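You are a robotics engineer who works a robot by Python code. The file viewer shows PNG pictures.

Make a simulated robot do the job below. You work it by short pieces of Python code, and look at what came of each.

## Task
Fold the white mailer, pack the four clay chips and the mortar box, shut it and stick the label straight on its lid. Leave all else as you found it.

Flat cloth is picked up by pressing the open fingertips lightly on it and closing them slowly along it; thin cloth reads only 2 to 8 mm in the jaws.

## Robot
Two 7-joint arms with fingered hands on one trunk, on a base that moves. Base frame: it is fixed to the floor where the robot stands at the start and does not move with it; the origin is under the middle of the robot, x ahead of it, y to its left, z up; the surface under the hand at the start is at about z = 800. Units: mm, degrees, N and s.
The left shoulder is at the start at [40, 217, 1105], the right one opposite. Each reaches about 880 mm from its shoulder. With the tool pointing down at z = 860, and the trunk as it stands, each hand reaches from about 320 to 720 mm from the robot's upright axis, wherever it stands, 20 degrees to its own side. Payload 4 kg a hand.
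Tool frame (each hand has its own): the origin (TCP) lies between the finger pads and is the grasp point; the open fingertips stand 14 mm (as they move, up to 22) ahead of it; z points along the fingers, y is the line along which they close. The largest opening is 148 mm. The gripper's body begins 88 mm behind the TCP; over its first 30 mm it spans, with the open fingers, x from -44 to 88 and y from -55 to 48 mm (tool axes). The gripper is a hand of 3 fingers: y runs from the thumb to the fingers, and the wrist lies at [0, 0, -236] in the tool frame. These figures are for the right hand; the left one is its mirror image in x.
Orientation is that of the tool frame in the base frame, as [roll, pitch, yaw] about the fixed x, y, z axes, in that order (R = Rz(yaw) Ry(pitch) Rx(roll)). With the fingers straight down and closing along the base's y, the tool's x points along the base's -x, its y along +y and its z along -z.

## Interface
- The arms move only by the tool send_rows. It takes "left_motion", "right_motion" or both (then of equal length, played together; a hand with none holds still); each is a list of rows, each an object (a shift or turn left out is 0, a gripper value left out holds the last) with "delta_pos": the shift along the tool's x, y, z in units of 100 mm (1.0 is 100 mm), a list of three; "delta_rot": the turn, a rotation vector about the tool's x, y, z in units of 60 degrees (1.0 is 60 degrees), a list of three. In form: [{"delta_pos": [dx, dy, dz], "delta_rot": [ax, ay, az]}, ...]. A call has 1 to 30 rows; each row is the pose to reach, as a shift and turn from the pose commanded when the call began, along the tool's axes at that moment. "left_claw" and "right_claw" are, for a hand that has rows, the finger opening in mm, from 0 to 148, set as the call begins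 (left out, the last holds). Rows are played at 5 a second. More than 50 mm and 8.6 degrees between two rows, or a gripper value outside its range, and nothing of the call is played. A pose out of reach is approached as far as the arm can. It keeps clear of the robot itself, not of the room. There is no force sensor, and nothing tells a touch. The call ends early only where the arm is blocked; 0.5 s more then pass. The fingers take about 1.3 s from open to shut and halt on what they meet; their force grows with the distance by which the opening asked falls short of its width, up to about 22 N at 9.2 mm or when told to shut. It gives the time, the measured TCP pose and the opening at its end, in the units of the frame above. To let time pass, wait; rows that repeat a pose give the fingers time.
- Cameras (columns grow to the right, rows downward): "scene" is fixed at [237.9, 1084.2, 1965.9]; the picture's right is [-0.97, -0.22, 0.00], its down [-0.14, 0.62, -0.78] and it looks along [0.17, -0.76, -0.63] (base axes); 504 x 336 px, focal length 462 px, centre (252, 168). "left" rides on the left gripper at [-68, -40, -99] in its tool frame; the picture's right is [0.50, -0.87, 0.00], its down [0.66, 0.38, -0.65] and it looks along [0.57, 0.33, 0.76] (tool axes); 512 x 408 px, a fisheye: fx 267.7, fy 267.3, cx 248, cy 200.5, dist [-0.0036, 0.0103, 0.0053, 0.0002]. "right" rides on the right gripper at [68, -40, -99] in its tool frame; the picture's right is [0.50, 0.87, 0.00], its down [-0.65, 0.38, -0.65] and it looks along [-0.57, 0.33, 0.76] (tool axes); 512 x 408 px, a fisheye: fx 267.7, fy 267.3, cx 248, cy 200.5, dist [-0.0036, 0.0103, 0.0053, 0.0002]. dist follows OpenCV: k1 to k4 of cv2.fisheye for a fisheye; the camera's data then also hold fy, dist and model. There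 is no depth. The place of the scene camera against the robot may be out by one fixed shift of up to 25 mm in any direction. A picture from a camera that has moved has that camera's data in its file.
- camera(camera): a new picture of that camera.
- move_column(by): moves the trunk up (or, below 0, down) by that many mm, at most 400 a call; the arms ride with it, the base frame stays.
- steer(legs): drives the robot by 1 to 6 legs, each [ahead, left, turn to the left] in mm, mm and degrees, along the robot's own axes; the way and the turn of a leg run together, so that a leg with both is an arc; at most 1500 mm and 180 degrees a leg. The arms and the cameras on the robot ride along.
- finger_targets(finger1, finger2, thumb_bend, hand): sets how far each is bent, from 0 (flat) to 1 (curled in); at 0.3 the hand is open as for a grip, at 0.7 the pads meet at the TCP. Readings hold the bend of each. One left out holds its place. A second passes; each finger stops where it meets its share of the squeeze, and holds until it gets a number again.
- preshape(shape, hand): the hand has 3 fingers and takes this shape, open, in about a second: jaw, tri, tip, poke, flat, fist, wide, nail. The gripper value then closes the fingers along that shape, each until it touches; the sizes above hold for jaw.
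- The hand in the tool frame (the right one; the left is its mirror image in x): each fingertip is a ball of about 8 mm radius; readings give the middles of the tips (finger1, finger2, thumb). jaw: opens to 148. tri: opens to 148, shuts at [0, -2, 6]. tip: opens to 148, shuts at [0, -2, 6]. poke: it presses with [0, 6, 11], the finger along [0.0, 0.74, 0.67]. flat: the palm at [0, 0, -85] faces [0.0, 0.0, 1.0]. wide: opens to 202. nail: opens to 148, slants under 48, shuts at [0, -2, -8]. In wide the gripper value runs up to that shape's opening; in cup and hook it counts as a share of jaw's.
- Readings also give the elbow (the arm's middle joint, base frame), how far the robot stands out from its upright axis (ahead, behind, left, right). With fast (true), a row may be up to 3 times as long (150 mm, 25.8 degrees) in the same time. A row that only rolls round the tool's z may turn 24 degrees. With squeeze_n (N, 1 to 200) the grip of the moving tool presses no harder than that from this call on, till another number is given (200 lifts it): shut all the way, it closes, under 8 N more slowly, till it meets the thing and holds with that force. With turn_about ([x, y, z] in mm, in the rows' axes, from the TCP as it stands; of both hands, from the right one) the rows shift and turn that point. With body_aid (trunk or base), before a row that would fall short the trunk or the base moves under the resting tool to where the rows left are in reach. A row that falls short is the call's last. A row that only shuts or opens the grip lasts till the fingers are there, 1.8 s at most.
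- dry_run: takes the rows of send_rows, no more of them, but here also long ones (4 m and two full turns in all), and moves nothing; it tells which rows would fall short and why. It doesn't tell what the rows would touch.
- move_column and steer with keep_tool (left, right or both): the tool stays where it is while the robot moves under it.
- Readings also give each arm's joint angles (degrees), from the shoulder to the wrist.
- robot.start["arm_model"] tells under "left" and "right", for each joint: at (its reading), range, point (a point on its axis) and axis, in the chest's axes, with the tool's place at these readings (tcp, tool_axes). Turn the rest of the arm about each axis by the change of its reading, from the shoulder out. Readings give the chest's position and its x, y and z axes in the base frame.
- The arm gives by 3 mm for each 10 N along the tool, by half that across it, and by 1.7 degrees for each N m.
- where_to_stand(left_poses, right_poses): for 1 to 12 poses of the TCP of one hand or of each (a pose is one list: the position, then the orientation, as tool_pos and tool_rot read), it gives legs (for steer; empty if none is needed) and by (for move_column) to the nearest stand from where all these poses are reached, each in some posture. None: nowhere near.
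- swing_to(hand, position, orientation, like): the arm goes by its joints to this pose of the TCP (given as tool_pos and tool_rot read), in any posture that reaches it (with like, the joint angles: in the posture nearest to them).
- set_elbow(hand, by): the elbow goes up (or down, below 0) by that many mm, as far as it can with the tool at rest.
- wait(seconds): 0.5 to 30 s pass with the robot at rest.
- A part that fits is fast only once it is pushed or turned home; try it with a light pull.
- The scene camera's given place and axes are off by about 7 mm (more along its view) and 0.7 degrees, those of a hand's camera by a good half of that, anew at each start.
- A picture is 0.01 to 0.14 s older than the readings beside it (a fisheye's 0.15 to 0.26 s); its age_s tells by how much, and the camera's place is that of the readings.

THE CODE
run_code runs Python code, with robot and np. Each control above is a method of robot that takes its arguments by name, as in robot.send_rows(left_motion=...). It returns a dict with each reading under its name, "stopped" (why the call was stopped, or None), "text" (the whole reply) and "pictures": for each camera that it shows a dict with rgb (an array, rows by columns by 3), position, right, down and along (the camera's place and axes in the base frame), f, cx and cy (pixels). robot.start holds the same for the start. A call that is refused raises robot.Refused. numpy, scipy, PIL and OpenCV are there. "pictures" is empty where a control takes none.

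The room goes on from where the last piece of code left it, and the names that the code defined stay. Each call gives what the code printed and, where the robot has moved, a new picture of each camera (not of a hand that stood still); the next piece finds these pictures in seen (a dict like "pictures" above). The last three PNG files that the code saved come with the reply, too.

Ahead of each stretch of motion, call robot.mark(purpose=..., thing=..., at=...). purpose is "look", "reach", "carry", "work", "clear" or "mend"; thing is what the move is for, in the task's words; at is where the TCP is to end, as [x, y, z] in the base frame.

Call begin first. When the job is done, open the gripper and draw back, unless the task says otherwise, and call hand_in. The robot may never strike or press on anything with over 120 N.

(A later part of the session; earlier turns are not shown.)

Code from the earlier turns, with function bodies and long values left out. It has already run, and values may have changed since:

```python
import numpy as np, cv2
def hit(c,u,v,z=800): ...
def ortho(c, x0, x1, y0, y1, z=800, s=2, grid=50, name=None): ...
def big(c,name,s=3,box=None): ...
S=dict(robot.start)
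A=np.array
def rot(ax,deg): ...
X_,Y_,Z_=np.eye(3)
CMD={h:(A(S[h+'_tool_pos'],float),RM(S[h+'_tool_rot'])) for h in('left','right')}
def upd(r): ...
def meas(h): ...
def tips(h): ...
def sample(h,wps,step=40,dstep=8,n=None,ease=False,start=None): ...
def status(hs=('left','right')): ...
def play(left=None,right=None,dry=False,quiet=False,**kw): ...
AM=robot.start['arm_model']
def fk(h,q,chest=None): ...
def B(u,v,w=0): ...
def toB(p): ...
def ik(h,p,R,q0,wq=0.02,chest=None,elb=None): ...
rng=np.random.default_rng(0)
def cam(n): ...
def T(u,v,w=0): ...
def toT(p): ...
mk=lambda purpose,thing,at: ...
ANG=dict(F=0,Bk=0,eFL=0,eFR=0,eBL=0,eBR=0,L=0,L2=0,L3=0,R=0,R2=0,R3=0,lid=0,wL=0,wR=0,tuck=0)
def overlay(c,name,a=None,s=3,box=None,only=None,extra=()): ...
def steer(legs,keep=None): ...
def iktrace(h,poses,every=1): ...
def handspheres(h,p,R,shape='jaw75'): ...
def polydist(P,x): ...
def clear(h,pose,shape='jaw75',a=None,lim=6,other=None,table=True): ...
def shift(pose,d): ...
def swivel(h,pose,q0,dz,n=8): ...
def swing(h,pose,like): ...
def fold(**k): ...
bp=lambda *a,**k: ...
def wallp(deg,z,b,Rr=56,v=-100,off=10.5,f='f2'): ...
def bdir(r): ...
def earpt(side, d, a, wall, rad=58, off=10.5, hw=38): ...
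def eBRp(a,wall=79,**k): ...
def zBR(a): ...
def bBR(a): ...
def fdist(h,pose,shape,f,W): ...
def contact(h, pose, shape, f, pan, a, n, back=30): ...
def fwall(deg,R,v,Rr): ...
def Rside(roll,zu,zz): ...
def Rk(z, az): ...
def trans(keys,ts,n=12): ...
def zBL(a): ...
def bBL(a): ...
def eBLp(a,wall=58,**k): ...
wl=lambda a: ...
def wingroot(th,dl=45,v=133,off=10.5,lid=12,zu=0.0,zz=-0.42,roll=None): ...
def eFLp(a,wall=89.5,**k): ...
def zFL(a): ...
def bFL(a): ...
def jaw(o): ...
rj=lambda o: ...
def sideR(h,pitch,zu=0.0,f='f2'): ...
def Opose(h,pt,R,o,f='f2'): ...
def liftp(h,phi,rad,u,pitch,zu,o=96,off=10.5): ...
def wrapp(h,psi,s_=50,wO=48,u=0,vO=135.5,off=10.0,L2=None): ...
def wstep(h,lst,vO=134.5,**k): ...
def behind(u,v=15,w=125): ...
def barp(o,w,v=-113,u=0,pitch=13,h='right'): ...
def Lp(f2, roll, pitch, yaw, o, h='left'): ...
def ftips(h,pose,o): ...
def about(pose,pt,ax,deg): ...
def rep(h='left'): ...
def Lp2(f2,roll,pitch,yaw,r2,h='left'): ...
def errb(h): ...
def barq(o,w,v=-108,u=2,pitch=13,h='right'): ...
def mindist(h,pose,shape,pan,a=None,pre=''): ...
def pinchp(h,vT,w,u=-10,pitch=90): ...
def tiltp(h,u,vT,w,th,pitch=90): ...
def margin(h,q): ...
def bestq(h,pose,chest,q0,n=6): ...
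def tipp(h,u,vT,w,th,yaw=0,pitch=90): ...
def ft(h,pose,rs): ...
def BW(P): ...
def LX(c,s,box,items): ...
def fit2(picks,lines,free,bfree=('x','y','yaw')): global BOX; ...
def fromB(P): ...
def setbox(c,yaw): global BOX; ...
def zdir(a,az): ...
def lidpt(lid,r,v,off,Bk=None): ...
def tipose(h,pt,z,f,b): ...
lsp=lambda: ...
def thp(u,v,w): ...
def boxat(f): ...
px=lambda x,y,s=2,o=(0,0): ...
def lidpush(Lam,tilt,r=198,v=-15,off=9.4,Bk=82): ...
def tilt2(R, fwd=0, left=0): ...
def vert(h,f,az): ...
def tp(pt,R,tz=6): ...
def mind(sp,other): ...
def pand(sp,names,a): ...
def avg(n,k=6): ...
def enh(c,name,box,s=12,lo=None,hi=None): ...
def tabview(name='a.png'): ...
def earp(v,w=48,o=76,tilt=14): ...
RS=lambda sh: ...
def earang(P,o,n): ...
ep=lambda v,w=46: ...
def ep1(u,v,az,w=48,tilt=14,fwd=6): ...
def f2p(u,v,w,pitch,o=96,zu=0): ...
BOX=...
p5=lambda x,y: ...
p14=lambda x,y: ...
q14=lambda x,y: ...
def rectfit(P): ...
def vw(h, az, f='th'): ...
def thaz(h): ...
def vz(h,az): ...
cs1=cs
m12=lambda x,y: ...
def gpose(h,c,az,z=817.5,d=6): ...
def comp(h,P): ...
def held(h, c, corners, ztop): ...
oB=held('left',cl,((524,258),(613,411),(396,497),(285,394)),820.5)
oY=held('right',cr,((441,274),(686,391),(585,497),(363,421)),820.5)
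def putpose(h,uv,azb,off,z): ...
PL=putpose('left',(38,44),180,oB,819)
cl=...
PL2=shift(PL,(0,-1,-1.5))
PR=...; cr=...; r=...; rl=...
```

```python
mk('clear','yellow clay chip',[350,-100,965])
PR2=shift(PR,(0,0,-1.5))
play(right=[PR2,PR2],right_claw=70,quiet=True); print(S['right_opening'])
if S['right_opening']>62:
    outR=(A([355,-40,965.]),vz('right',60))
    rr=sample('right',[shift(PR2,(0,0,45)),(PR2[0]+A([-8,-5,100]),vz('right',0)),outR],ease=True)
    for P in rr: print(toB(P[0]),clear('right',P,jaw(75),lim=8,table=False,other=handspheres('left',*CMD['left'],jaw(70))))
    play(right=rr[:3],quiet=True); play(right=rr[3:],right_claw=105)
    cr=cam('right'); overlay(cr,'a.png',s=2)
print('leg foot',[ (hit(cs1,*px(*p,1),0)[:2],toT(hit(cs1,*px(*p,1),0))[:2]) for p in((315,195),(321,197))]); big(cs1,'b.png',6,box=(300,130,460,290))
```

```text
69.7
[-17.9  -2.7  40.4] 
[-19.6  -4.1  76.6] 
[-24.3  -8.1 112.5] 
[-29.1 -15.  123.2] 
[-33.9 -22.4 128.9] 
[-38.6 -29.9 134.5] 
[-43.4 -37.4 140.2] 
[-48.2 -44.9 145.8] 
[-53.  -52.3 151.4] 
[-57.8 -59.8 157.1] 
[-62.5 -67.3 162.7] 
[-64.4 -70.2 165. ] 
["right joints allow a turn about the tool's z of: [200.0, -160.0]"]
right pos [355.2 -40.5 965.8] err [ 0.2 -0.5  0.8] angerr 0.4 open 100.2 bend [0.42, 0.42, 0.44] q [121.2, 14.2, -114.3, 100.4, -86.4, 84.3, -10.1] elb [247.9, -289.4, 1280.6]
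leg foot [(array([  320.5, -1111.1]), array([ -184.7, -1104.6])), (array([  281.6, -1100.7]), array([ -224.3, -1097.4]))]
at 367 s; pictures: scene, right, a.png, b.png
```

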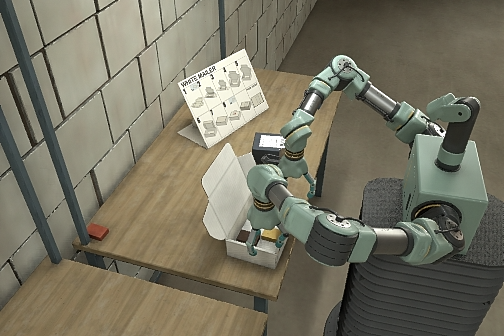

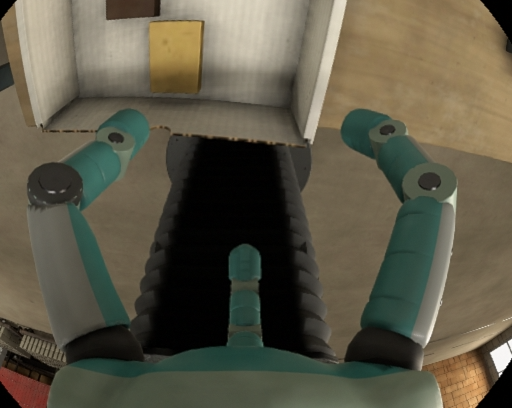

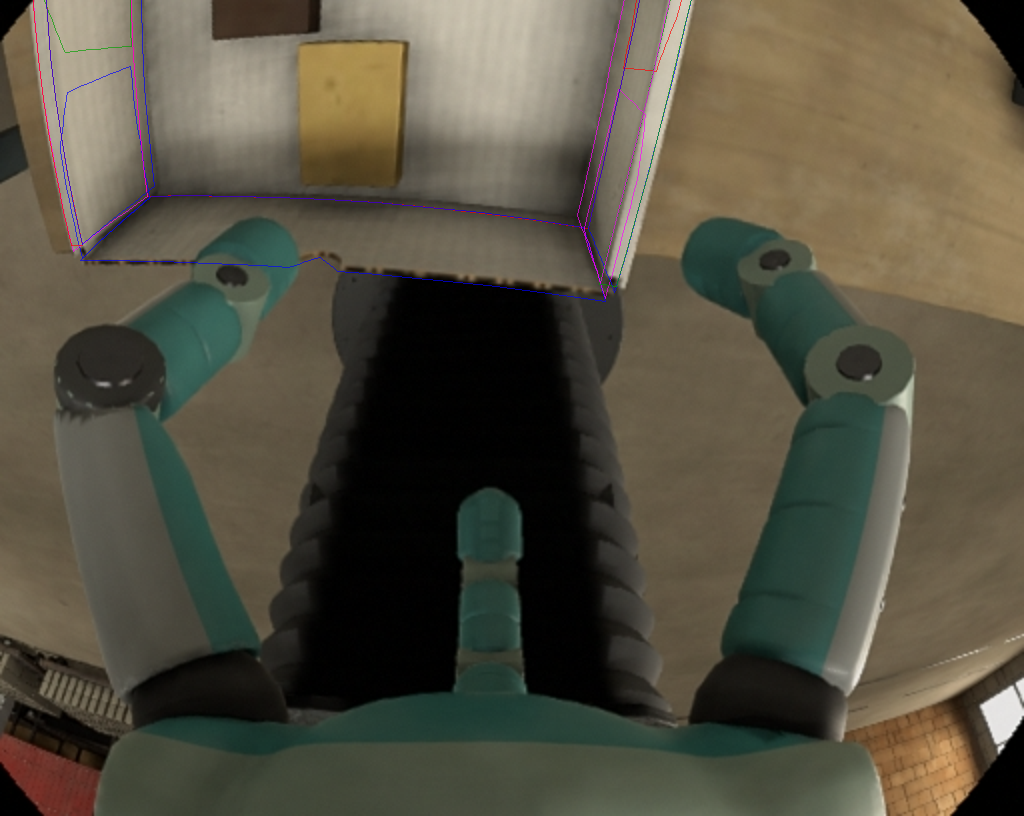

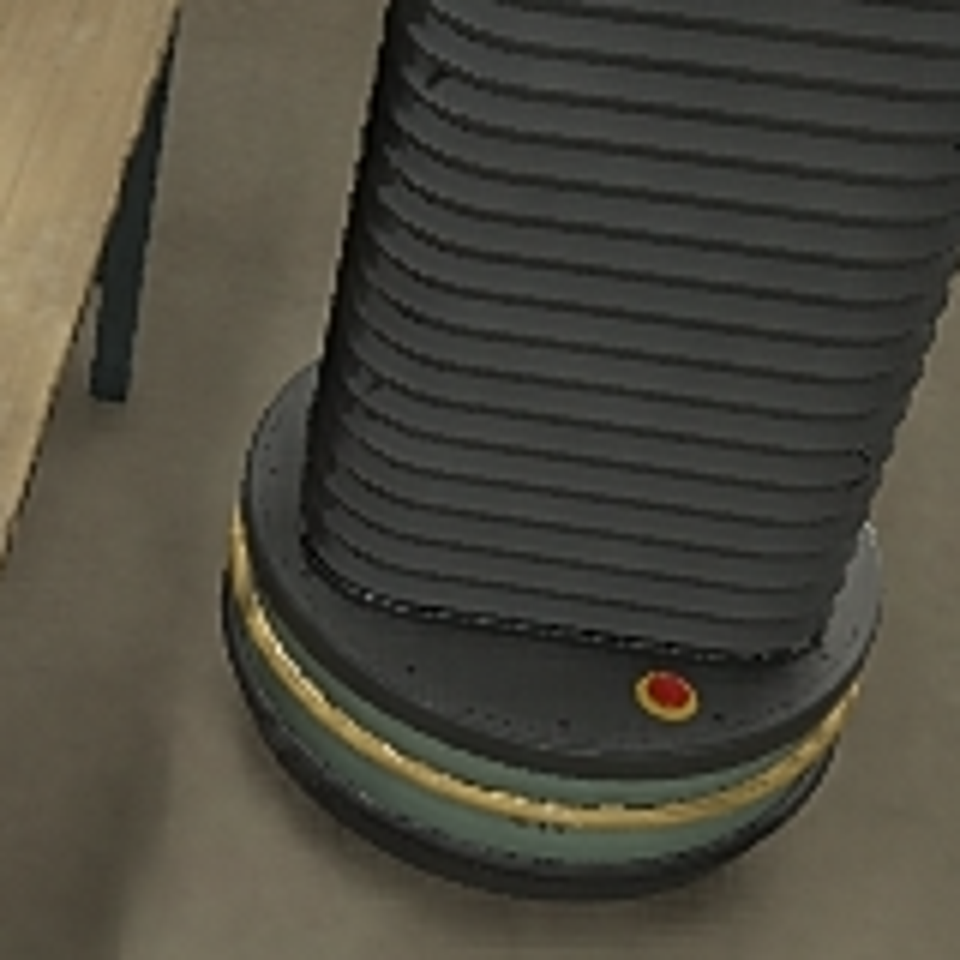

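```python
mk('reach','mortar box',[347,-857,817])
steer([[0,-835,0]])
for h in CMD: CMD[h]=meas(h)
cr=cam('right'); ortho(cr,270,440,-950,-770,z=822,s=5,grid=10,name='a.png')
```

```text
base [-120.2 -824.8   -1.5] None
left pos [ 384.2 -626.2  974.3] err [-2.5  1.6 -0.7] angerr 0.3 open 70.6 bend [0.51, 0.51, 0.51] q [122.4, 37.3, -119.0, 99.9, -94.5, 93.8, -149.5] elb [196.5, -414.4, 1254.6]
right pos [ 337.4 -865.3  966.1] err [-1.   1.8  1.1] angerr 0.1 open 100.2 bend [0.42, 0.42, 0.44] q [121.1, 14.3, -114.2, 100.4, -86.3, 84.3, -10.1] elb [229.2, -1115.1, 1281.8]
at 372 s; pictures: scene, right, left, a.png
```

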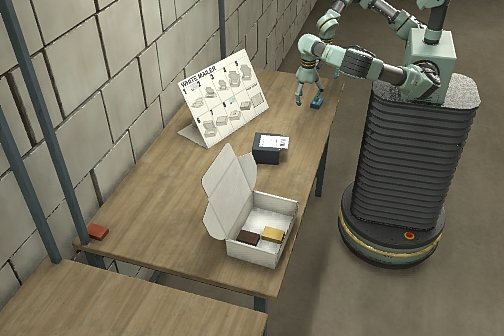

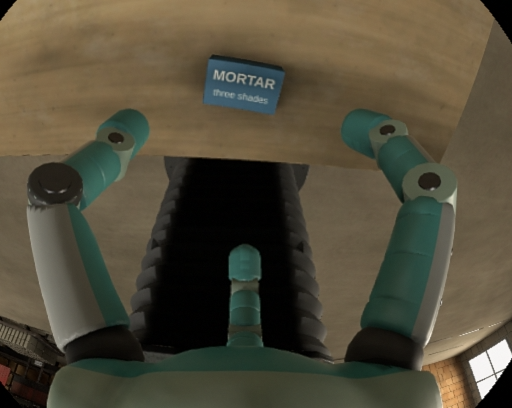

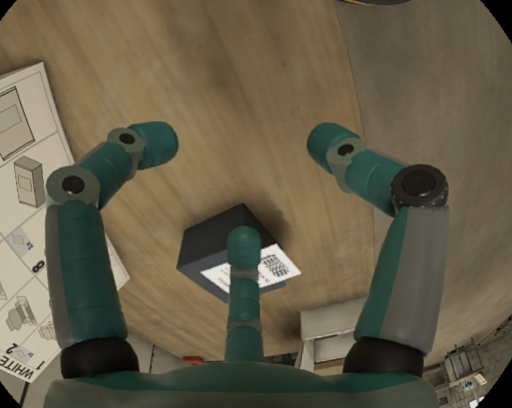

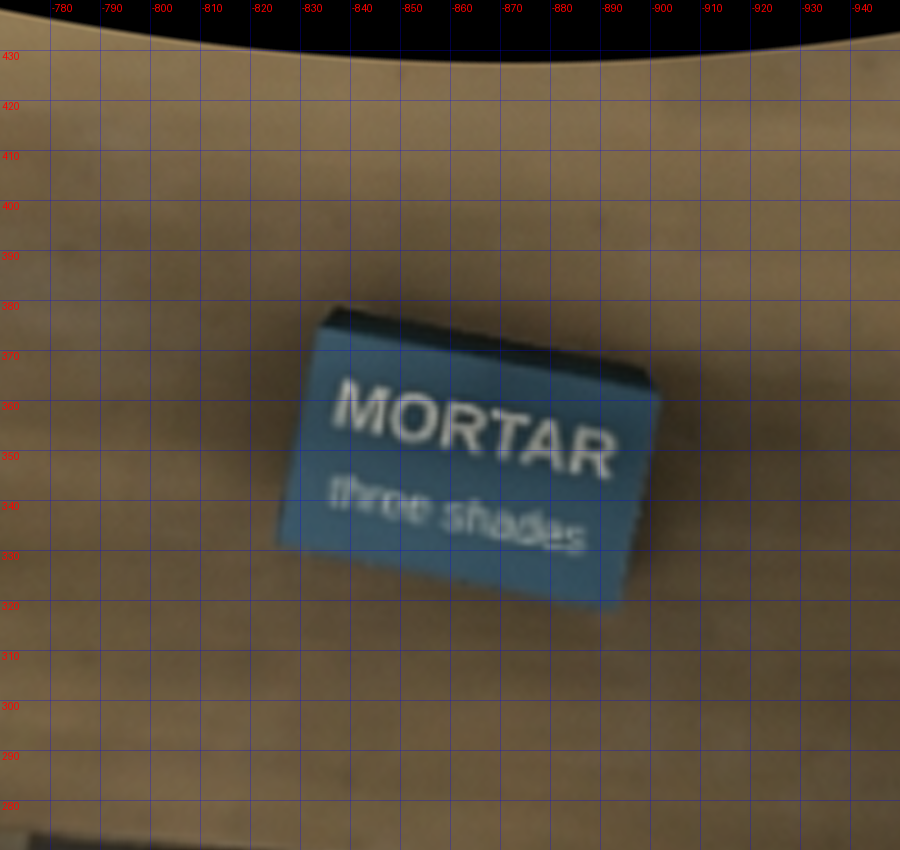

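```python
GR=gpose('right',(346.4,-863.8),79)
rr=sample('right',[shift(GR,(0,0,60)),GR],ease=True,step=35)
play(right=rr,right_claw=92,quiet=True); print(errb('right'),tips('right'))
GR2=comp('right',GR) if np.linalg.norm(errb('right')[:2])>2.5 else GR
play(right=[GR2],right_claw=0,squeeze_n=10); print(tips('right'))
cr=cam('right'); big(cr,'a.png',2)
```

```text
[-1.2  1.5 -0.6] [[ 386.3 -891.8  810.7]
 [ 295.  -874.1  811.5]
 [ 357.  -803.   810.8]]
["right joints allow a turn about the tool's z of: [220.0, -150.0]"]
right pos [ 346.5 -855.9  816.7] err [-1.   2.  -0.8] angerr 0.1 open 0.2 bend [0.69, 0.69, 0.7] q [105.2, 10.5, -120.6, 99.5, -98.3, 71.5, -18.0] elb [268.1, -1097.0, 1186.4]
[[ 352.7 -860.6  809.5]
 [ 338.4 -858.3  809.6]
 [ 347.1 -851.2  809.8]]
at 377 s; pictures: scene, right, a.png
```

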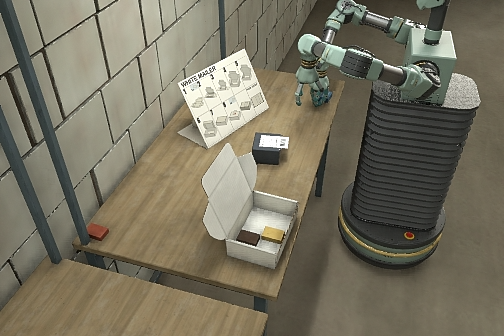

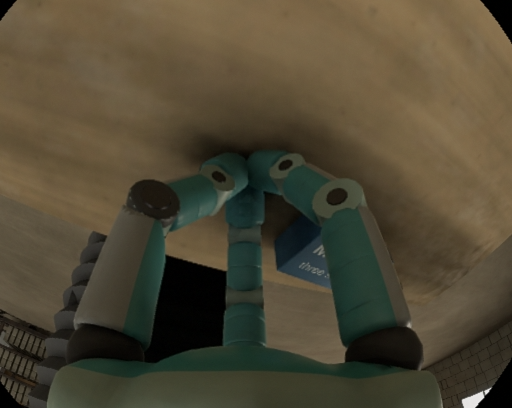

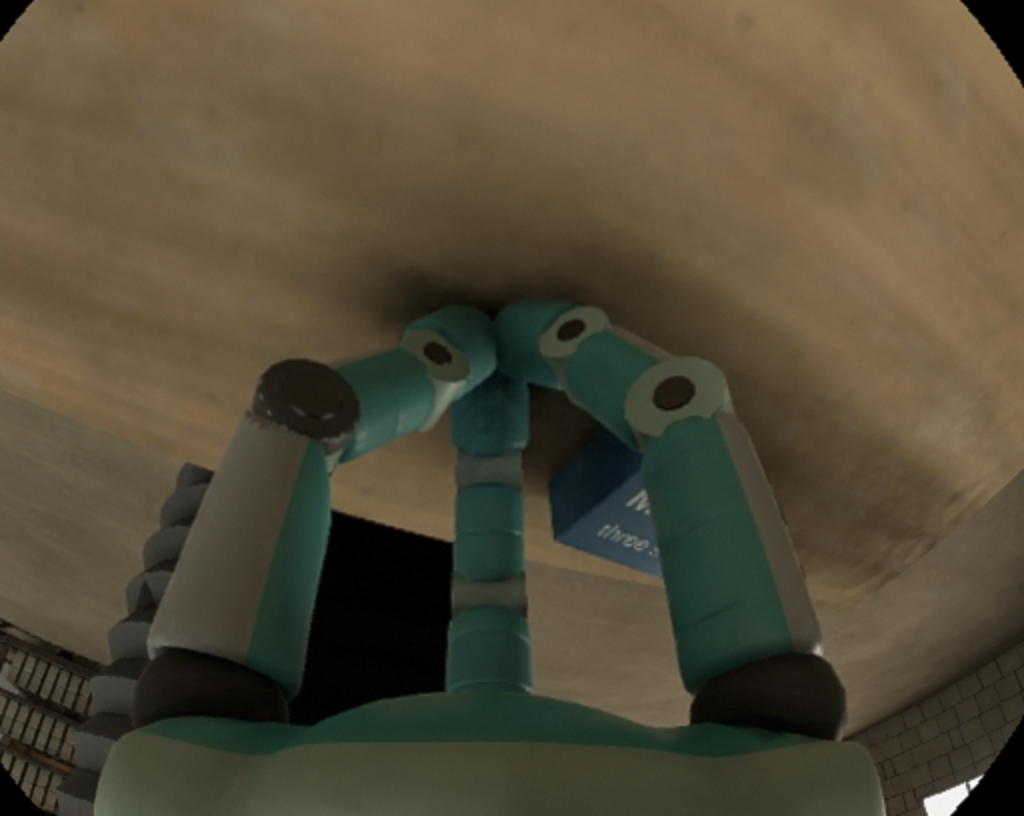

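```python
mk('mend','mortar box (slipped out of the grip)',[340,-910,880])
P=CMD['right']
play(right=[shift(P,(0,0,25)),shift(P,(0,-10,50))],quiet=True)
play(right=[shift(P,(-4,-35,65)),shift(P,(-6,-50,68)),shift(P,(-6,-52,68))],right_claw=108,squeeze_n=10)
cr=cam('right'); ortho(cr,240,410,-1010,-830,z=822,s=5,grid=10,name='a.png')
```

```text
["right joints allow a turn about the tool's z of: [200.0, -140.0]"]
right pos [ 341.4 -910.5  885.5] err [-0.1 -0.6  0. ] angerr 0.1 open 103.8 bend [0.41, 0.41, 0.42] q [113.8, 19.8, -119.4, 106.1, -94.4, 76.6, -25.0] elb [242.9, -1151.5, 1233.4]
at 379 s; pictures: scene, right, a.png
```

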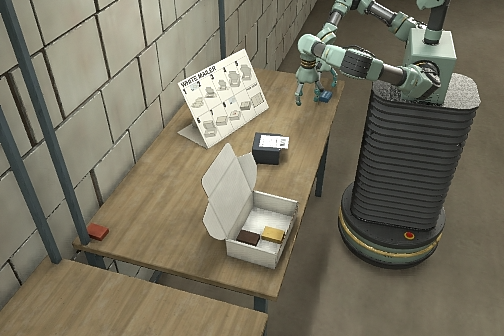

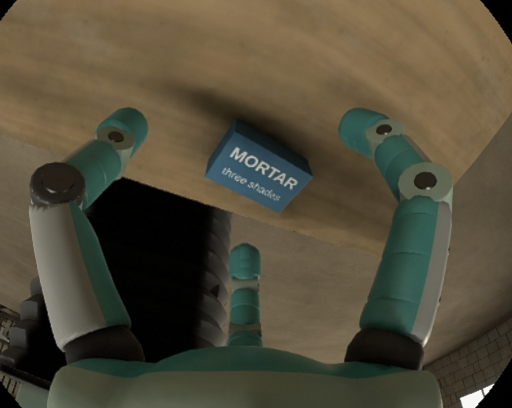

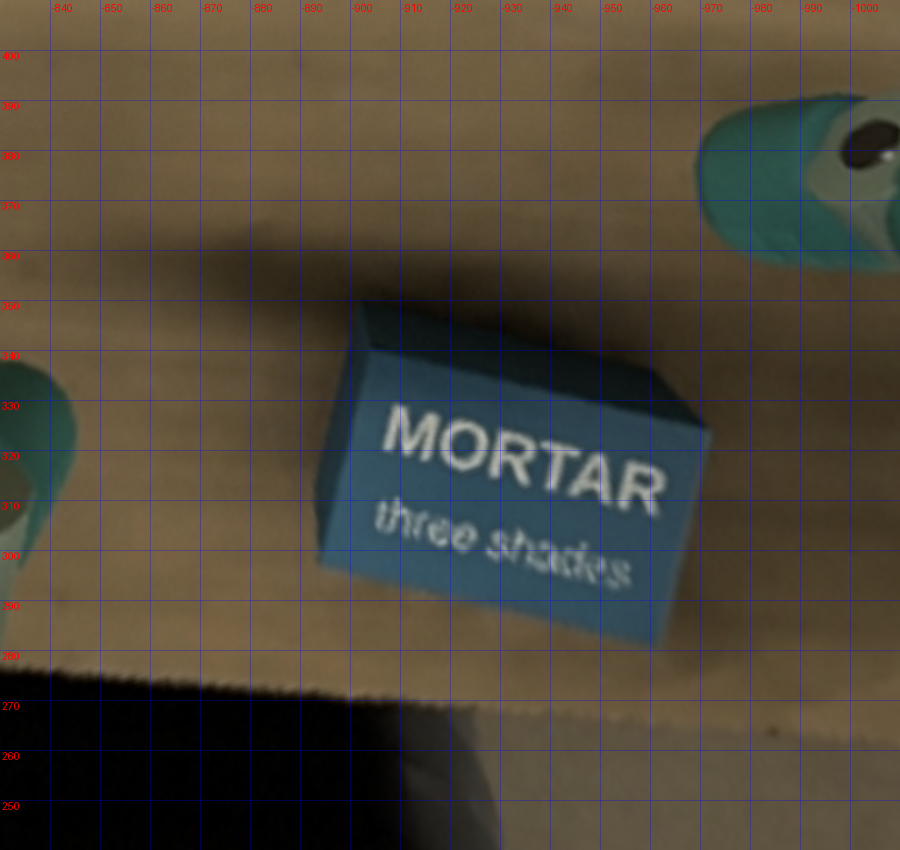

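```python
GR=gpose('right',(310.6,-932.8),76.5)
rr=sample('right',[shift(GR,(0,0,45)),GR],ease=True,step=30)
mk('mend','mortar box (grip anew)',GR[0])
play(right=rr,right_claw=92,quiet=True); print(errb('right'),tips('right'))
r=upd(robot.finger_targets(finger1=0.60,finger2=0.60,thumb_bend=0.555,hand='right')); status(['right']); print(tips('right'))
cr=cam('right'); big(cr,'a.png',2)
```

```text
[-1.2 -0.3 -0.5] [[ 349.5 -964.2  811.2]
 [ 260.2 -942.5  810.6]
 [ 323.2 -874.9  811. ]]
right pos [ 311.2 -926.9  816.8] err [-0.8  0.1 -0.7] angerr 0.2 open 45.9 bend [0.56, 0.56, 0.55] q [107.8, 21.5, -123.9, 113.6, -103.7, 69.4, -11.3] elb [248.4, -1163.5, 1195.7]
[[ 335.7 -950.7  809.9]
 [ 278.8 -936.3  810.1]
 [ 319.7 -891.7  809.8]]
at 382 s; pictures: scene, right, a.png
```

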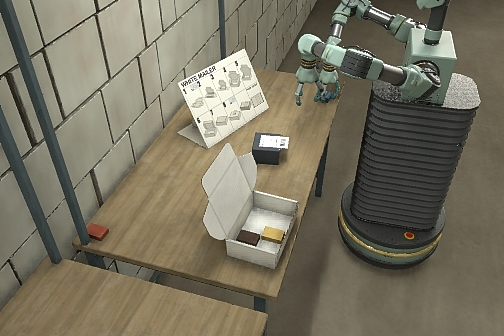

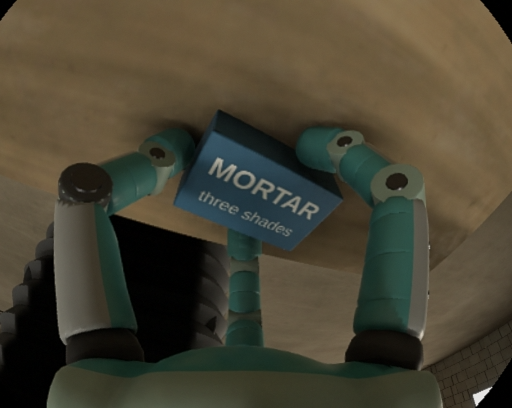

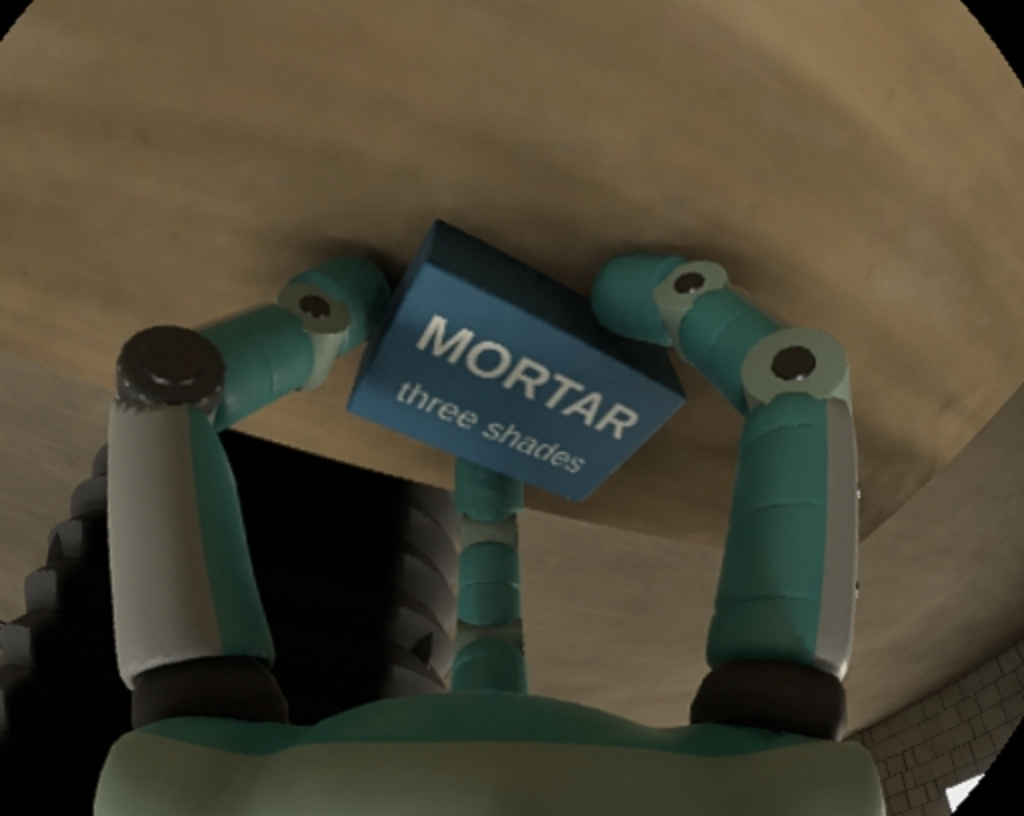

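```python
oM=held('right',cr,((428,259),(686,400),(578,502),(347,408)),822); print(oM)
def rel(p,azth,h):
    x,y,hd=S['robot x, y, heading']; return (rot(Z_,hd)@A(p,float)+A([x,y,0]),vz(h,azth+hd))
rl=sample('left',[rel((430,400,985),215,'left'),rel((290,540,995),247,'left'),rel((100,590,1000),278,'left')],ease=True,step=48)
rr=sample('right',[shift(CMD['right'],(0,0,40)),rel((440,-215,965),5,'right')],ease=True,n=len(rl))
r=play(left=rl,right=rr,dry=True); iktrace('left',rl,4)
if 'every row is in reach' in r['text']:
    mk('carry','mortar box; left hand toward the dark clay chip',rr[-1][0])
    play(left=rl[:3],right=rr[:3],quiet=True); c1=cam('right'); print(S['right_bend'],tips('right')); big(c1,'a.png',2)
```

```text
c [ 310.1 -934.4] L 70.1 W 44.8 az 75.3 (short 75.8)
[ 0.7  7.5 -5.2]
every row is in reach
left fingertips at the last pose, as now bent (base frame): [[29.0, -211.0, 995.0], [-44.0, -219.0, 995.0], [0.0, -279.0, 995.0]]
right fingertips at the last pose, as now bent (base frame): [[299.0, -1082.0, 957.0], [296.0, -1023.0, 957.0], [350.0, -1049.0, 958.0]]
0 e0.0 [ 123.2   40.5 -120.4  100.9  -95.3   94.4 -148. ] elb [ 186.6 -398.2 1253.1] wr [  33.  -622.3  411.5]
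4 e0.0 [ 137.6   64.4 -131.8  105.6 -105.1  106.4 -143.8] elb [  69.1 -293.3 1222.4] wr [ -51.9 -461.3  421.2]
8 e0.3 [ 139.6   93.9 -111.6  109.4 -154.7  161.  -167.7] elb [ -54.  -244.  1099.5] wr [-195.  -347.2  430.3]
12 e0.0 [  95.   121.   -65.   115.9 -150.4  161.  -159.5] elb [-230.5 -279.  1102.6] wr [-375.3 -318.3  435.2]
13 e0.0 [  94.5  123.7  -64.5  115.6 -150.5  161.  -159.6] elb [-245.8 -286.7 1103.1] wr [-393.4 -315.7  435.7]
[0.56, 0.56, 0.55] [[ 333.2 -965.8  861.5]
 [ 281.4 -944.6  862.6]
 [ 326.5 -906.5  861.9]]
at 383 s; pictures: scene, right, left, a.png
```

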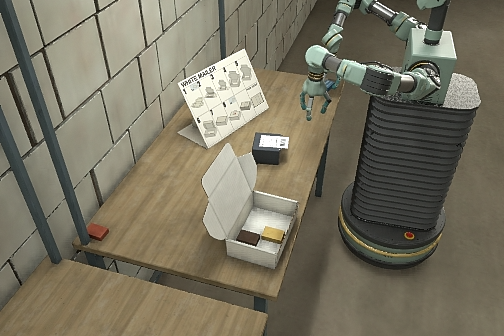

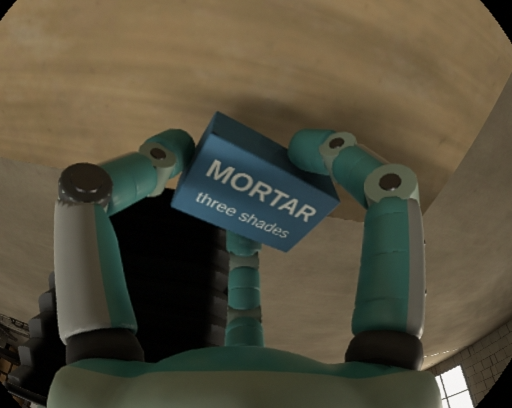

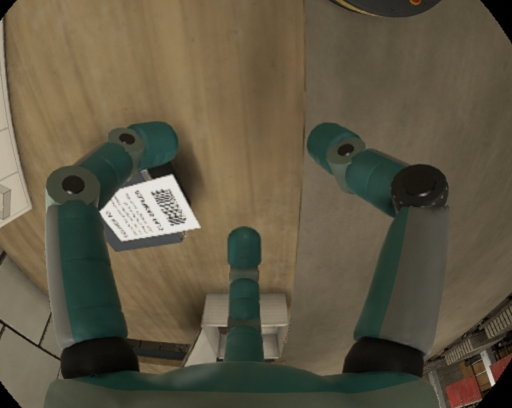

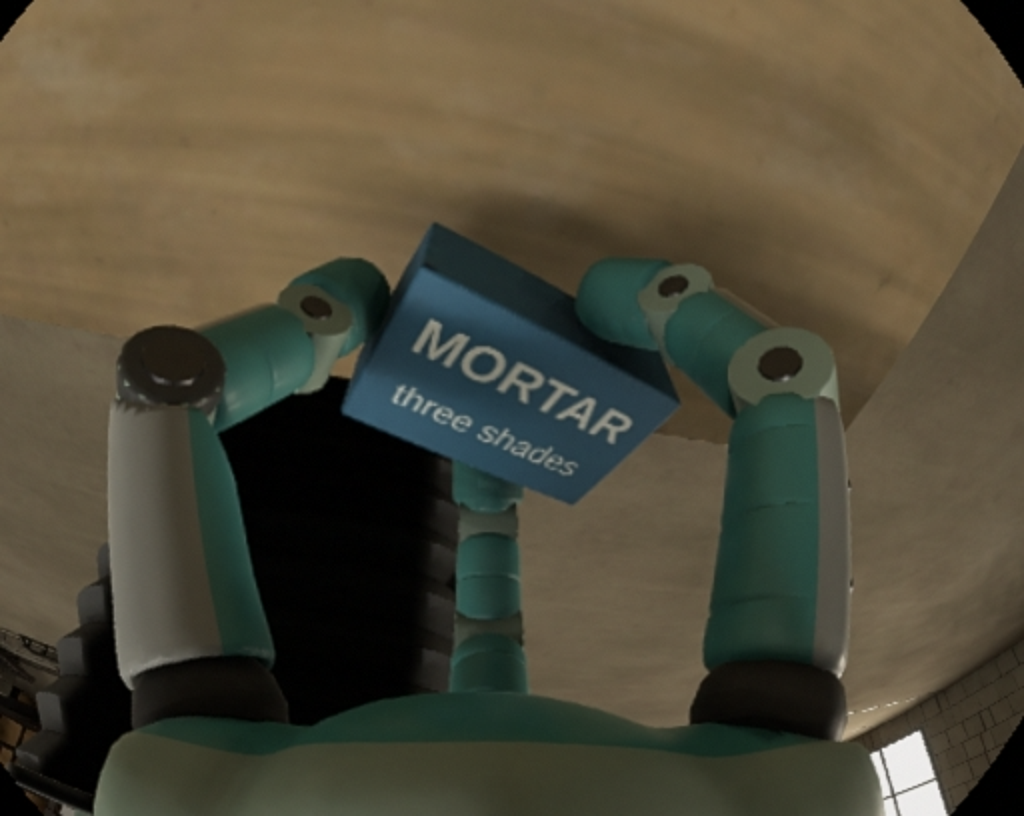

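```python
def tonow(pose,base):
    # a world pose as seen from a future base, put into the present base's place
    x,y,hd=S['robot x, y, heading']; Rr=rot(Z_,hd-base[2]); return (Rr@(pose[0]-A([base[0],base[1],0]))+A([x,y,0]),Rr@pose[1])
def tofut(p,base):
    x,y,hd=S['robot x, y, heading']; return rot(Z_,base[2]-hd)@(A(p,float)-A([x,y,0]))+A([base[0],base[1],0])
GD=gpose('left',(868.5,-954),184.5)
def sols(h,pose,base,n=30,dz=0):
    P=tonow(pose,base); lo=A(AM[h]['range'])[:,0]; hi=A(AM[h]['range'])[:,1]; out=[]
    ch=A(S['chest position'])+A([0,0,dz])
    for i in range(n):
        q,e,m=bestq(h,P,ch,rng.uniform(lo,hi))
        if e<1 and not any(np.abs(q-o).max()<15 for o in out):
            out.append(q); print('  ',q,'m %.0f'%m,'elbow',tofut(fk(h,q,ch)[2][3],base))
for hd,gap,vT in((-94.6,205,-875),(-80,232,-885)):
    p=T(-269.5-gap,vT,0); base=(p[0],p[1],hd); print(base); sols('left',GD,base)
print(AM['left']['range'],np.round(A(AM['left']['point']),0),np.round(A(AM['left']['axis']),2))
```

```text
(np.float64(50.0418210808009), np.float64(-858.897030226045), -94.6)
   [ 122.4   70.6   99.1   53.2 -102.5  -78.3    5.6] m 48 elbow [  609.8 -1025.1  1149.3]
   [  71.2  111.7 -102.3   53.2  -90.    84.2 -168.7] m 3 elbow [ 620.  -840.1 1132. ]
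   [ -37.3   63.    84.4   53.2   96.5 -137.    80.8] m 27 elbow [ 606.8 -861.   990.6]
   [  44.9   64.7  100.1   53.2   -9.6 -129.    29.7] m 35 elbow [  597.5 -1030.5  1008. ]
   [  85.6  112.9 -102.4   53.2  129.1  -93.1   65.7] m 34 elbow [ 618.5 -828.7 1105.7]
   [ 72.8  67.  102.3  53.2  63.  107.8 123.6] m 45 elbow [  600.8 -1051.8  1063. ]
   [-37.5 108.5 -84.3  53.2  18.2  70.7 150.5] m 21 elbow [ 613.3 -999.7 1171. ]
   [ -31.1  108.3  -85.6   53.2 -129.1  -68.8   11.5] m 35 elbow [ 614.2 -990.8 1176.2]
   [ 44.9  64.7 100.1  53.2  77.7 129.  117. ] m 35 elbow [  597.5 -1030.5  1008. ]
(np.float64(22.325859957148396), np.float64(-866.6961006188665), -80)
   [ -62.1  115.   -41.3   38.3 -141.6  -76.    27.4] m 4 elbow [ 599.8 -938.3 1147.3]
   [  64.8   55.6   77.9   38.3  -13.5 -121.3   36.2] m 36 elbow [ 584.9 -977.8 1031.5]
   [ 73.2  55.   87.3  38.2  71.8 112.9 134.7] m 36 elbow [ 585.2 -988.  1051.3]
   [  14.4   77.6   10.9   38.2 -157.2  117.6  172. ] m 0 elbow [ 603.1 -851.7 1040.1]
   [-60.  113.9 -38.5  38.3  -9.7  75.4 167. ] m 5 elbow [ 600.9 -932.  1148.7]
   [ 95.2  57.1 112.   38.3 -86.  -90.9  19.3] m 35 elbow [ 590.2 -985.  1108. ]
   [  72.8   55.    86.9   38.3  -33.2 -113.3   29.1] m 36 elbow [ 585.1 -987.7 1050.3]
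   [ 56.   57.1  68.   38.2  96.2 129.  132.9] m 35 elbow [ 585.9 -961.3 1014.8]
   [ 48.3  87.7 -59.2  38.3 127.7 -98.5  64.2] m 36 elbow [ 608.  -844.6 1087.9]
   [  16.8   75.2   17.    38.3   95.8 -121.9   71.8] m 36 elbow [ 601.4 -857.6 1030.2]
[[-66.0, 170.0], [-23.0, 147.0], [-147.0, 147.0], [2.0, 144.0], [-164.0, 164.0], [-164.0, 164.0], [-172.0, 172.0]] [[ 35. 147.   1.]
 [ 35. 218.   1.]
 [139. 236.  29.]
 [386. 249.  99.]
 [423. 164. 114.]
 [440. -24. 129.]
 [441. -24.  74.]] [[ 0.  -1.   0. ]
 [-0.3  0.   1. ]
 [-0.9 -0.2 -0.3]
 [ 0.3 -0.1 -1. ]
 [-0.1  1.  -0.1]
 [ 0.6  0.6  0.5]
 [-0.   0.   1. ]]
at 383 s; pictures: none, as the robot has not moved
```

```python
def support(hd):
    a=np.radians(abs(hd+4.6)); return 167*abs(np.cos(a))+100*abs(np.sin(a))+60
def segd(p,a,b):
    t=np.clip((p-a)@(b-a)/((b-a)@(b-a)),0,1); return np.linalg.norm(p-a-t*(b-a))
STAND=A([[765,-409,799],[570,-781,799],[650,-823,1058],[845,-451,1058.]])
def armclear(h,q,ch,base,polys):
    pts=[tofut(p,base) for p in fk(h,q,ch)[2]]; d=1e9
    for a,b in((1,3),(3,5)):
        for t in np.linspace(0,1,8):
            p=pts[a]+(pts[b]-pts[a])*t
            for W in polys: d=min(d,polydist(W,p)-58)
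    return d
def scan(h,pose,base,q0,dz=0,polys=(STAND,)):
    P=tonow(pose,base); ch=A(S['chest position'])+A([0,0,dz]); out=[]
    q,e,m=bestq(h,P,ch,A(q0,float))
    el=fk(h,q,ch)[2][3]
    for dzz in (0,60,150):
        q2,e2,pts=ik(h,*P,q,0.002,ch,el+A([0,0,dzz])*8)
        print('    e%.1f'%e2,q2,'m %.0f'%margin(h,q2).min(),'elb',tofut(pts[3],base),'clr %.0f'%armclear(h,q2,ch,base,polys))
for hd,vs,tl in((-60,-950,10),(-70,-950,6),(-70,-1000,8),(-78,-960,4)):
    a=np.radians(hd+4.6); sv=42*np.sin(a)+217*np.cos(a)
    p=T(-269.5-support(hd)-42,vs-sv,0); base=(p[0],p[1],hd); print(np.round(base,0),tl)
    for az in (184.5,):
        G=gpose('left',(868.5,-954),az); G=(G[0]+A([0,0,2]),rot(Y_,-tl)@G[1]); scan('left',G,base,[120,70,-120,45,-95,90,-150])
```

```text
[  -37. -1016.   -60.] 10
    e17.7 [ 102.3   72.4 -132.8   39.4  -90.    71.4 -169. ] m 3 elb [ 532.7 -885.9 1111.4] clr 40
    e17.7 [ 103.4   72.1 -135.3   39.5  -88.3   70.7 -169. ] m 3 elb [ 532.8 -886.8 1113.3] clr 41
    e17.7 [ 105.    71.7 -139.    39.6  -85.8   69.7 -169. ] m 3 elb [ 532.9 -888.2 1116.2] clr 42
[ -17. -981.  -70.] 6
    e14.9 [ 122.2   85.6 -144.    44.7 -101.1   80.5 -169. ] m 3 elb [ 558.3 -868.3 1107. ] clr 23
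    e14.9 [ 122.1   85.6 -144.    44.6 -101.    80.5 -169. ] m 3 elb [ 558.3 -868.5 1107.1] clr 23
    e14.9 [ 121.9   85.5 -144.    44.5 -100.9   80.5 -169. ] m 3 elb [ 558.4 -869.  1107.3] clr 24
[  -21. -1031.   -70.] 8
    e16.6 [   4.6   95.9  -36.1   48.1  -90.    71.3 -169. ] m 3 elb [ 546.5 -890.2 1125.4] clr 45
    e16.6 [   1.9   96.4  -34.8   48.1  -88.4   70.5 -169. ] m 3 elb [ 546.7 -891.4 1127.7] clr 47
    e16.6 [  -1.5   97.   -33.5   48.3  -85.9   69.4 -169. ] m 3 elb [ 547.  -893.3 1131.1] clr 49
[   1. -962.  -78.] 4
    e11.1 [  42.5   98.7  -73.7   49.5  -90.    77.5 -169. ] m 3 elb [ 576.1 -868.1 1128.8] clr 28
    e11.2 [  37.6   99.   -70.9   49.6  -87.6   76.3 -169. ] m 3 elb [ 576.3 -870.  1132.2] clr 31
    e11.3 [  31.1   99.4  -67.3   49.8  -84.1   74.6 -169. ] m 3 elb [ 576.6 -873.  1137.2] clr 35
at 383 s; pictures: none, as the robot has not moved
```

```python
for hd,vs,tl in((-62,-930,9),(-70,-950,6),(-70,-990,7),(-78,-960,3),(-78,-1000,4),(-88,-980,0)):
    a=np.radians(hd+4.6); sv=42*np.sin(a)+217*np.cos(a)
    p=T(-269.5-support(hd)-40,vs-sv,0); base=(p[0],p[1],hd); print(np.round(base,0),tl,'leg',np.round(np.hypot(-224+269.5+support(hd)+40,max(0,abs(vs-sv+1115)-20))-276))
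    G=gpose('left',(868.5,-954),4.5,d=4); G=(G[0]+A([0,0,2]),rot(Y_,-tl)@G[1]); scan('left',G,base,[120,70,-120,45,-95,90,0])
```

```text
[ -30. -989.  -62.] 9 leg 54.0
    e7.3 [  84.5   63.3 -112.5   10.9  -89.8   85.1  -11.6] m 9 elb [ 545.1 -940.2 1074.2] clr 66
    e7.3 [  85.9   63.6 -118.1   12.1  -85.1   84.2  -10.9] m 10 elb [ 545.4 -937.3 1076. ] clr 64
    e7.5 [  89.8   63.7 -135.3   14.6  -70.5   81.2   -9.7] m 12 elb [ 545.9 -933.  1081.6] clr 61
[ -15. -981.  -70.] 6 leg 44.0
    e1.2 [  82.5   73.1 -110.7   10.9  -90.8   91.2  -16.1] m 9 elb [ 567.2 -949.8 1075.7] clr 70
    e1.8 [  94.9   74.  -144.    17.4  -67.4   85.1  -12.6] m 3 elb [ 568.  -938.1 1089.3] clr 63
    e2.6 [  98.3   75.2 -144.    20.8  -70.7   83.6  -10.1] m 3 elb [ 568.  -930.8 1095.3] clr 59
[  -19. -1021.   -70.] 7 leg 34.0
    e1.1 [  80.9   76.6 -110.6   10.9  -88.3   89.6  -19.1] m 9 elb [ 563.6 -967.1 1075.4] clr 83
    e1.7 [  95.7   77.6 -144.    17.4  -67.5   83.9  -15.6] m 3 elb [ 563.6 -955.2 1088.8] clr 76
    e2.5 [  99.6   78.8 -144.    20.6  -71.5   82.7  -13.2] m 3 elb [ 563.2 -948.1 1094.1] clr 71
[   3. -962.  -78.] 3 leg 34.0
    e0.0 [  91.1   89.5 -112.    28.2  -99.8   92.4   -7.9] m 26 elb [ 586.7 -910.3 1092.7] clr 43
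    e0.3 [ 119.8   88.9 -144.    27.6  -96.1   91.5   -8.2] m 3 elb [ 587.  -912.8 1094.7] clr 45
    e0.6 [ 118.5   88.5 -144.    27.1  -94.7   91.3   -8.6] m 3 elb [ 587.3 -914.7 1095. ] clr 47
[   -0. -1002.   -78.] 4 leg 22.0
    e0.0 [  90.8   92.8 -112.1   27.5  -98.8   91.   -11.4] m 25 elb [ 580.2 -929.3 1092.2] clr 58
    e0.9 [-40.4 100.9 -43.8  29.3 -26.9  76.4 -19.3] m 26 elb [ 584.7 -967.3 1126.4] clr 91
    e2.1 [-39.7 102.1 -47.5  31.5 -22.9  74.4 -19.5] m 26 elb [ 584.5 -969.8 1132.5] clr 94
[  29. -946.  -88.] 0 leg 19.0
    e0.0 [  97.2  106.8 -105.2   38.6 -115.7  100.1   -6.7] m 37 elb [ 602.3 -889.1 1085.7] clr 21
    e0.6 [ 12.6 102.7 -93.7  39.3 -30.9  74.7 -14.9] m 37 elb [ 609.6 -952.  1152.7] clr 92
    e1.5 [  5.5 103.1 -91.9  40.3 -24.6  73.3 -16.6] m 38 elb [ 609.5 -958.9 1156.5] clr 97
at 383 s; pictures: none, as the robot has not moved
```

```python
hd=-76; a=np.radians(hd+4.6); sv=42*np.sin(a)+217*np.cos(a)
pD=T(-269.5-support(hd)-42,-995-sv,0); baseD=(pD[0],pD[1],hd); print(baseD)
rr2=sample('right',[rel((440,-215,965),5,'right')],ease=True)
mk('carry','mortar box',rr2[-1][0]); play(right=rr2,quiet=True); print(S['right_bend'])
Hs=rel((175,625,985),80.5,'left')
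q,e,m=bestq('left',Hs,A(S['chest position']),A([120,95,-125,105,-100,100,-10.])); print(q,e,m,fk('left',q)[2][3])
```

```text
(np.float64(-6.85603848325934), np.float64(-1004.204391340549), -76)
[0.56, 0.56, 0.55]
[  75.4  115.7  -61.3  104.7 -126.7  129.8   25.2] 0.0005856843364555727 31.27772490618473 [-192.6 -266.2 1151.6]
at 386 s; pictures: scene, right
```

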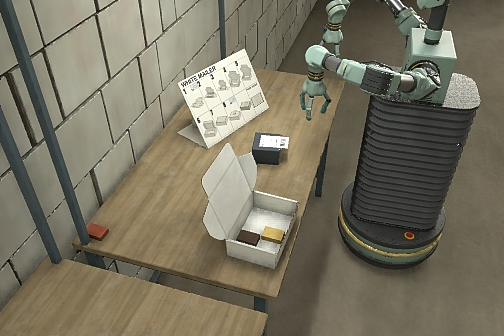

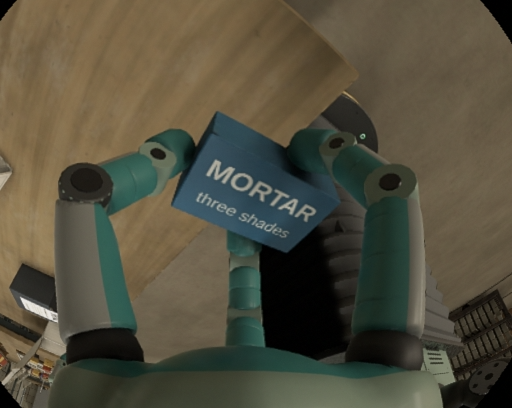

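```python
import inspect
status()
```

```text
left pos [ 343.3 -515.3  982.3] err [-2.9 -1.8  1.7] angerr 0.2 open 70.6 bend [0.51, 0.51, 0.51] q [130.0, 53.5, -125.0, 106.8, -99.5, 99.6, -143.2] elb [127.4, -338.5, 1243.8]
right pos [  315.  -1053.    961.7] err [ 1.1 -1.8 -3.3] angerr 0.2 open 44.1 bend [0.56, 0.56, 0.55] q [127.8, 41.1, -124.0, 114.5, -92.4, 86.9, 31.3] elb [153.0, -1269.7, 1273.3]
at 386 s; pictures: none, as the robot has not moved
```

```python
cs=cam('scene'); big(cs,'/tmp/s.png',3) if 'name' in inspect.signature(big).parameters else None
```

```text
(c, name, s=3, box=None)
at 386 s; pictures: s.png
```

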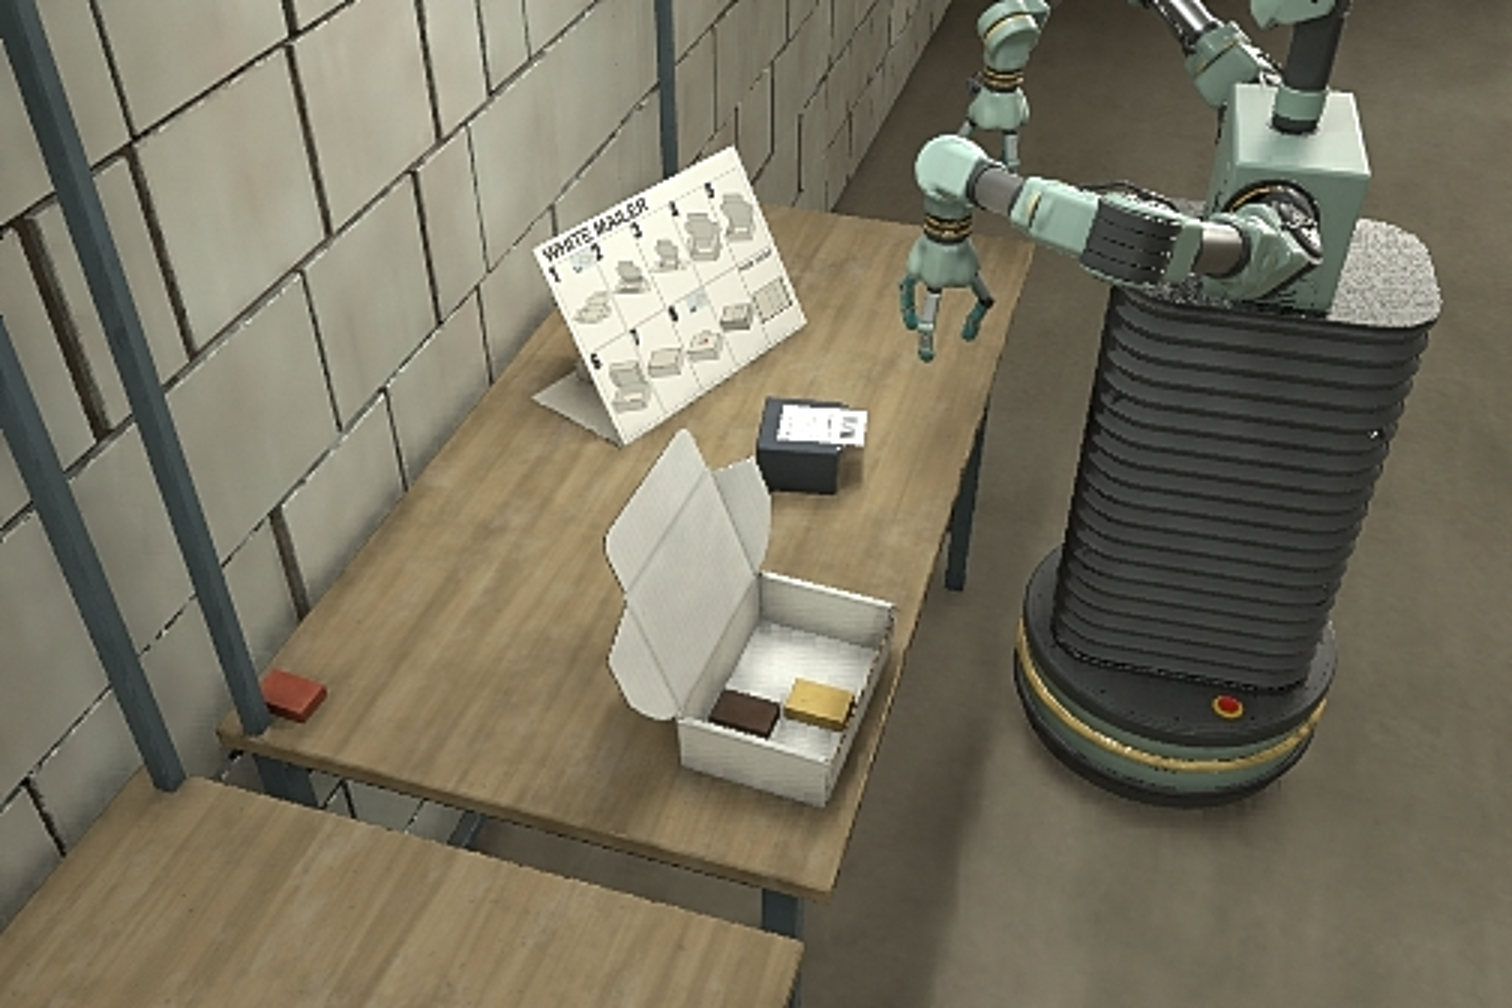

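```python
cl=cam('left'); cr=cam('right'); big(cl,'/tmp/l.png',2); big(cr,'/tmp/r.png',2)
print(Hs, baseD, S['robot x, y, heading'], S['stands out'], S['chest position'], S['trunk travel left (down, up)'])
```

```text
(array([  71.1, -204.6,  985. ]), array([[ 1. , -0.2, -0. ],
       [-0.2, -1. , -0. ],
       [ 0. ,  0. , -1. ]])) (np.float64(-6.85603848325934), np.float64(-1004.204391340549), -76) [-120.2, -824.8, -1.5] [520.0, 276.0, 575.0, 514.0] [-113.5, -826.2, 1103.6] [-275.0, 231.0]
at 386 s; pictures: l.png, r.png
```

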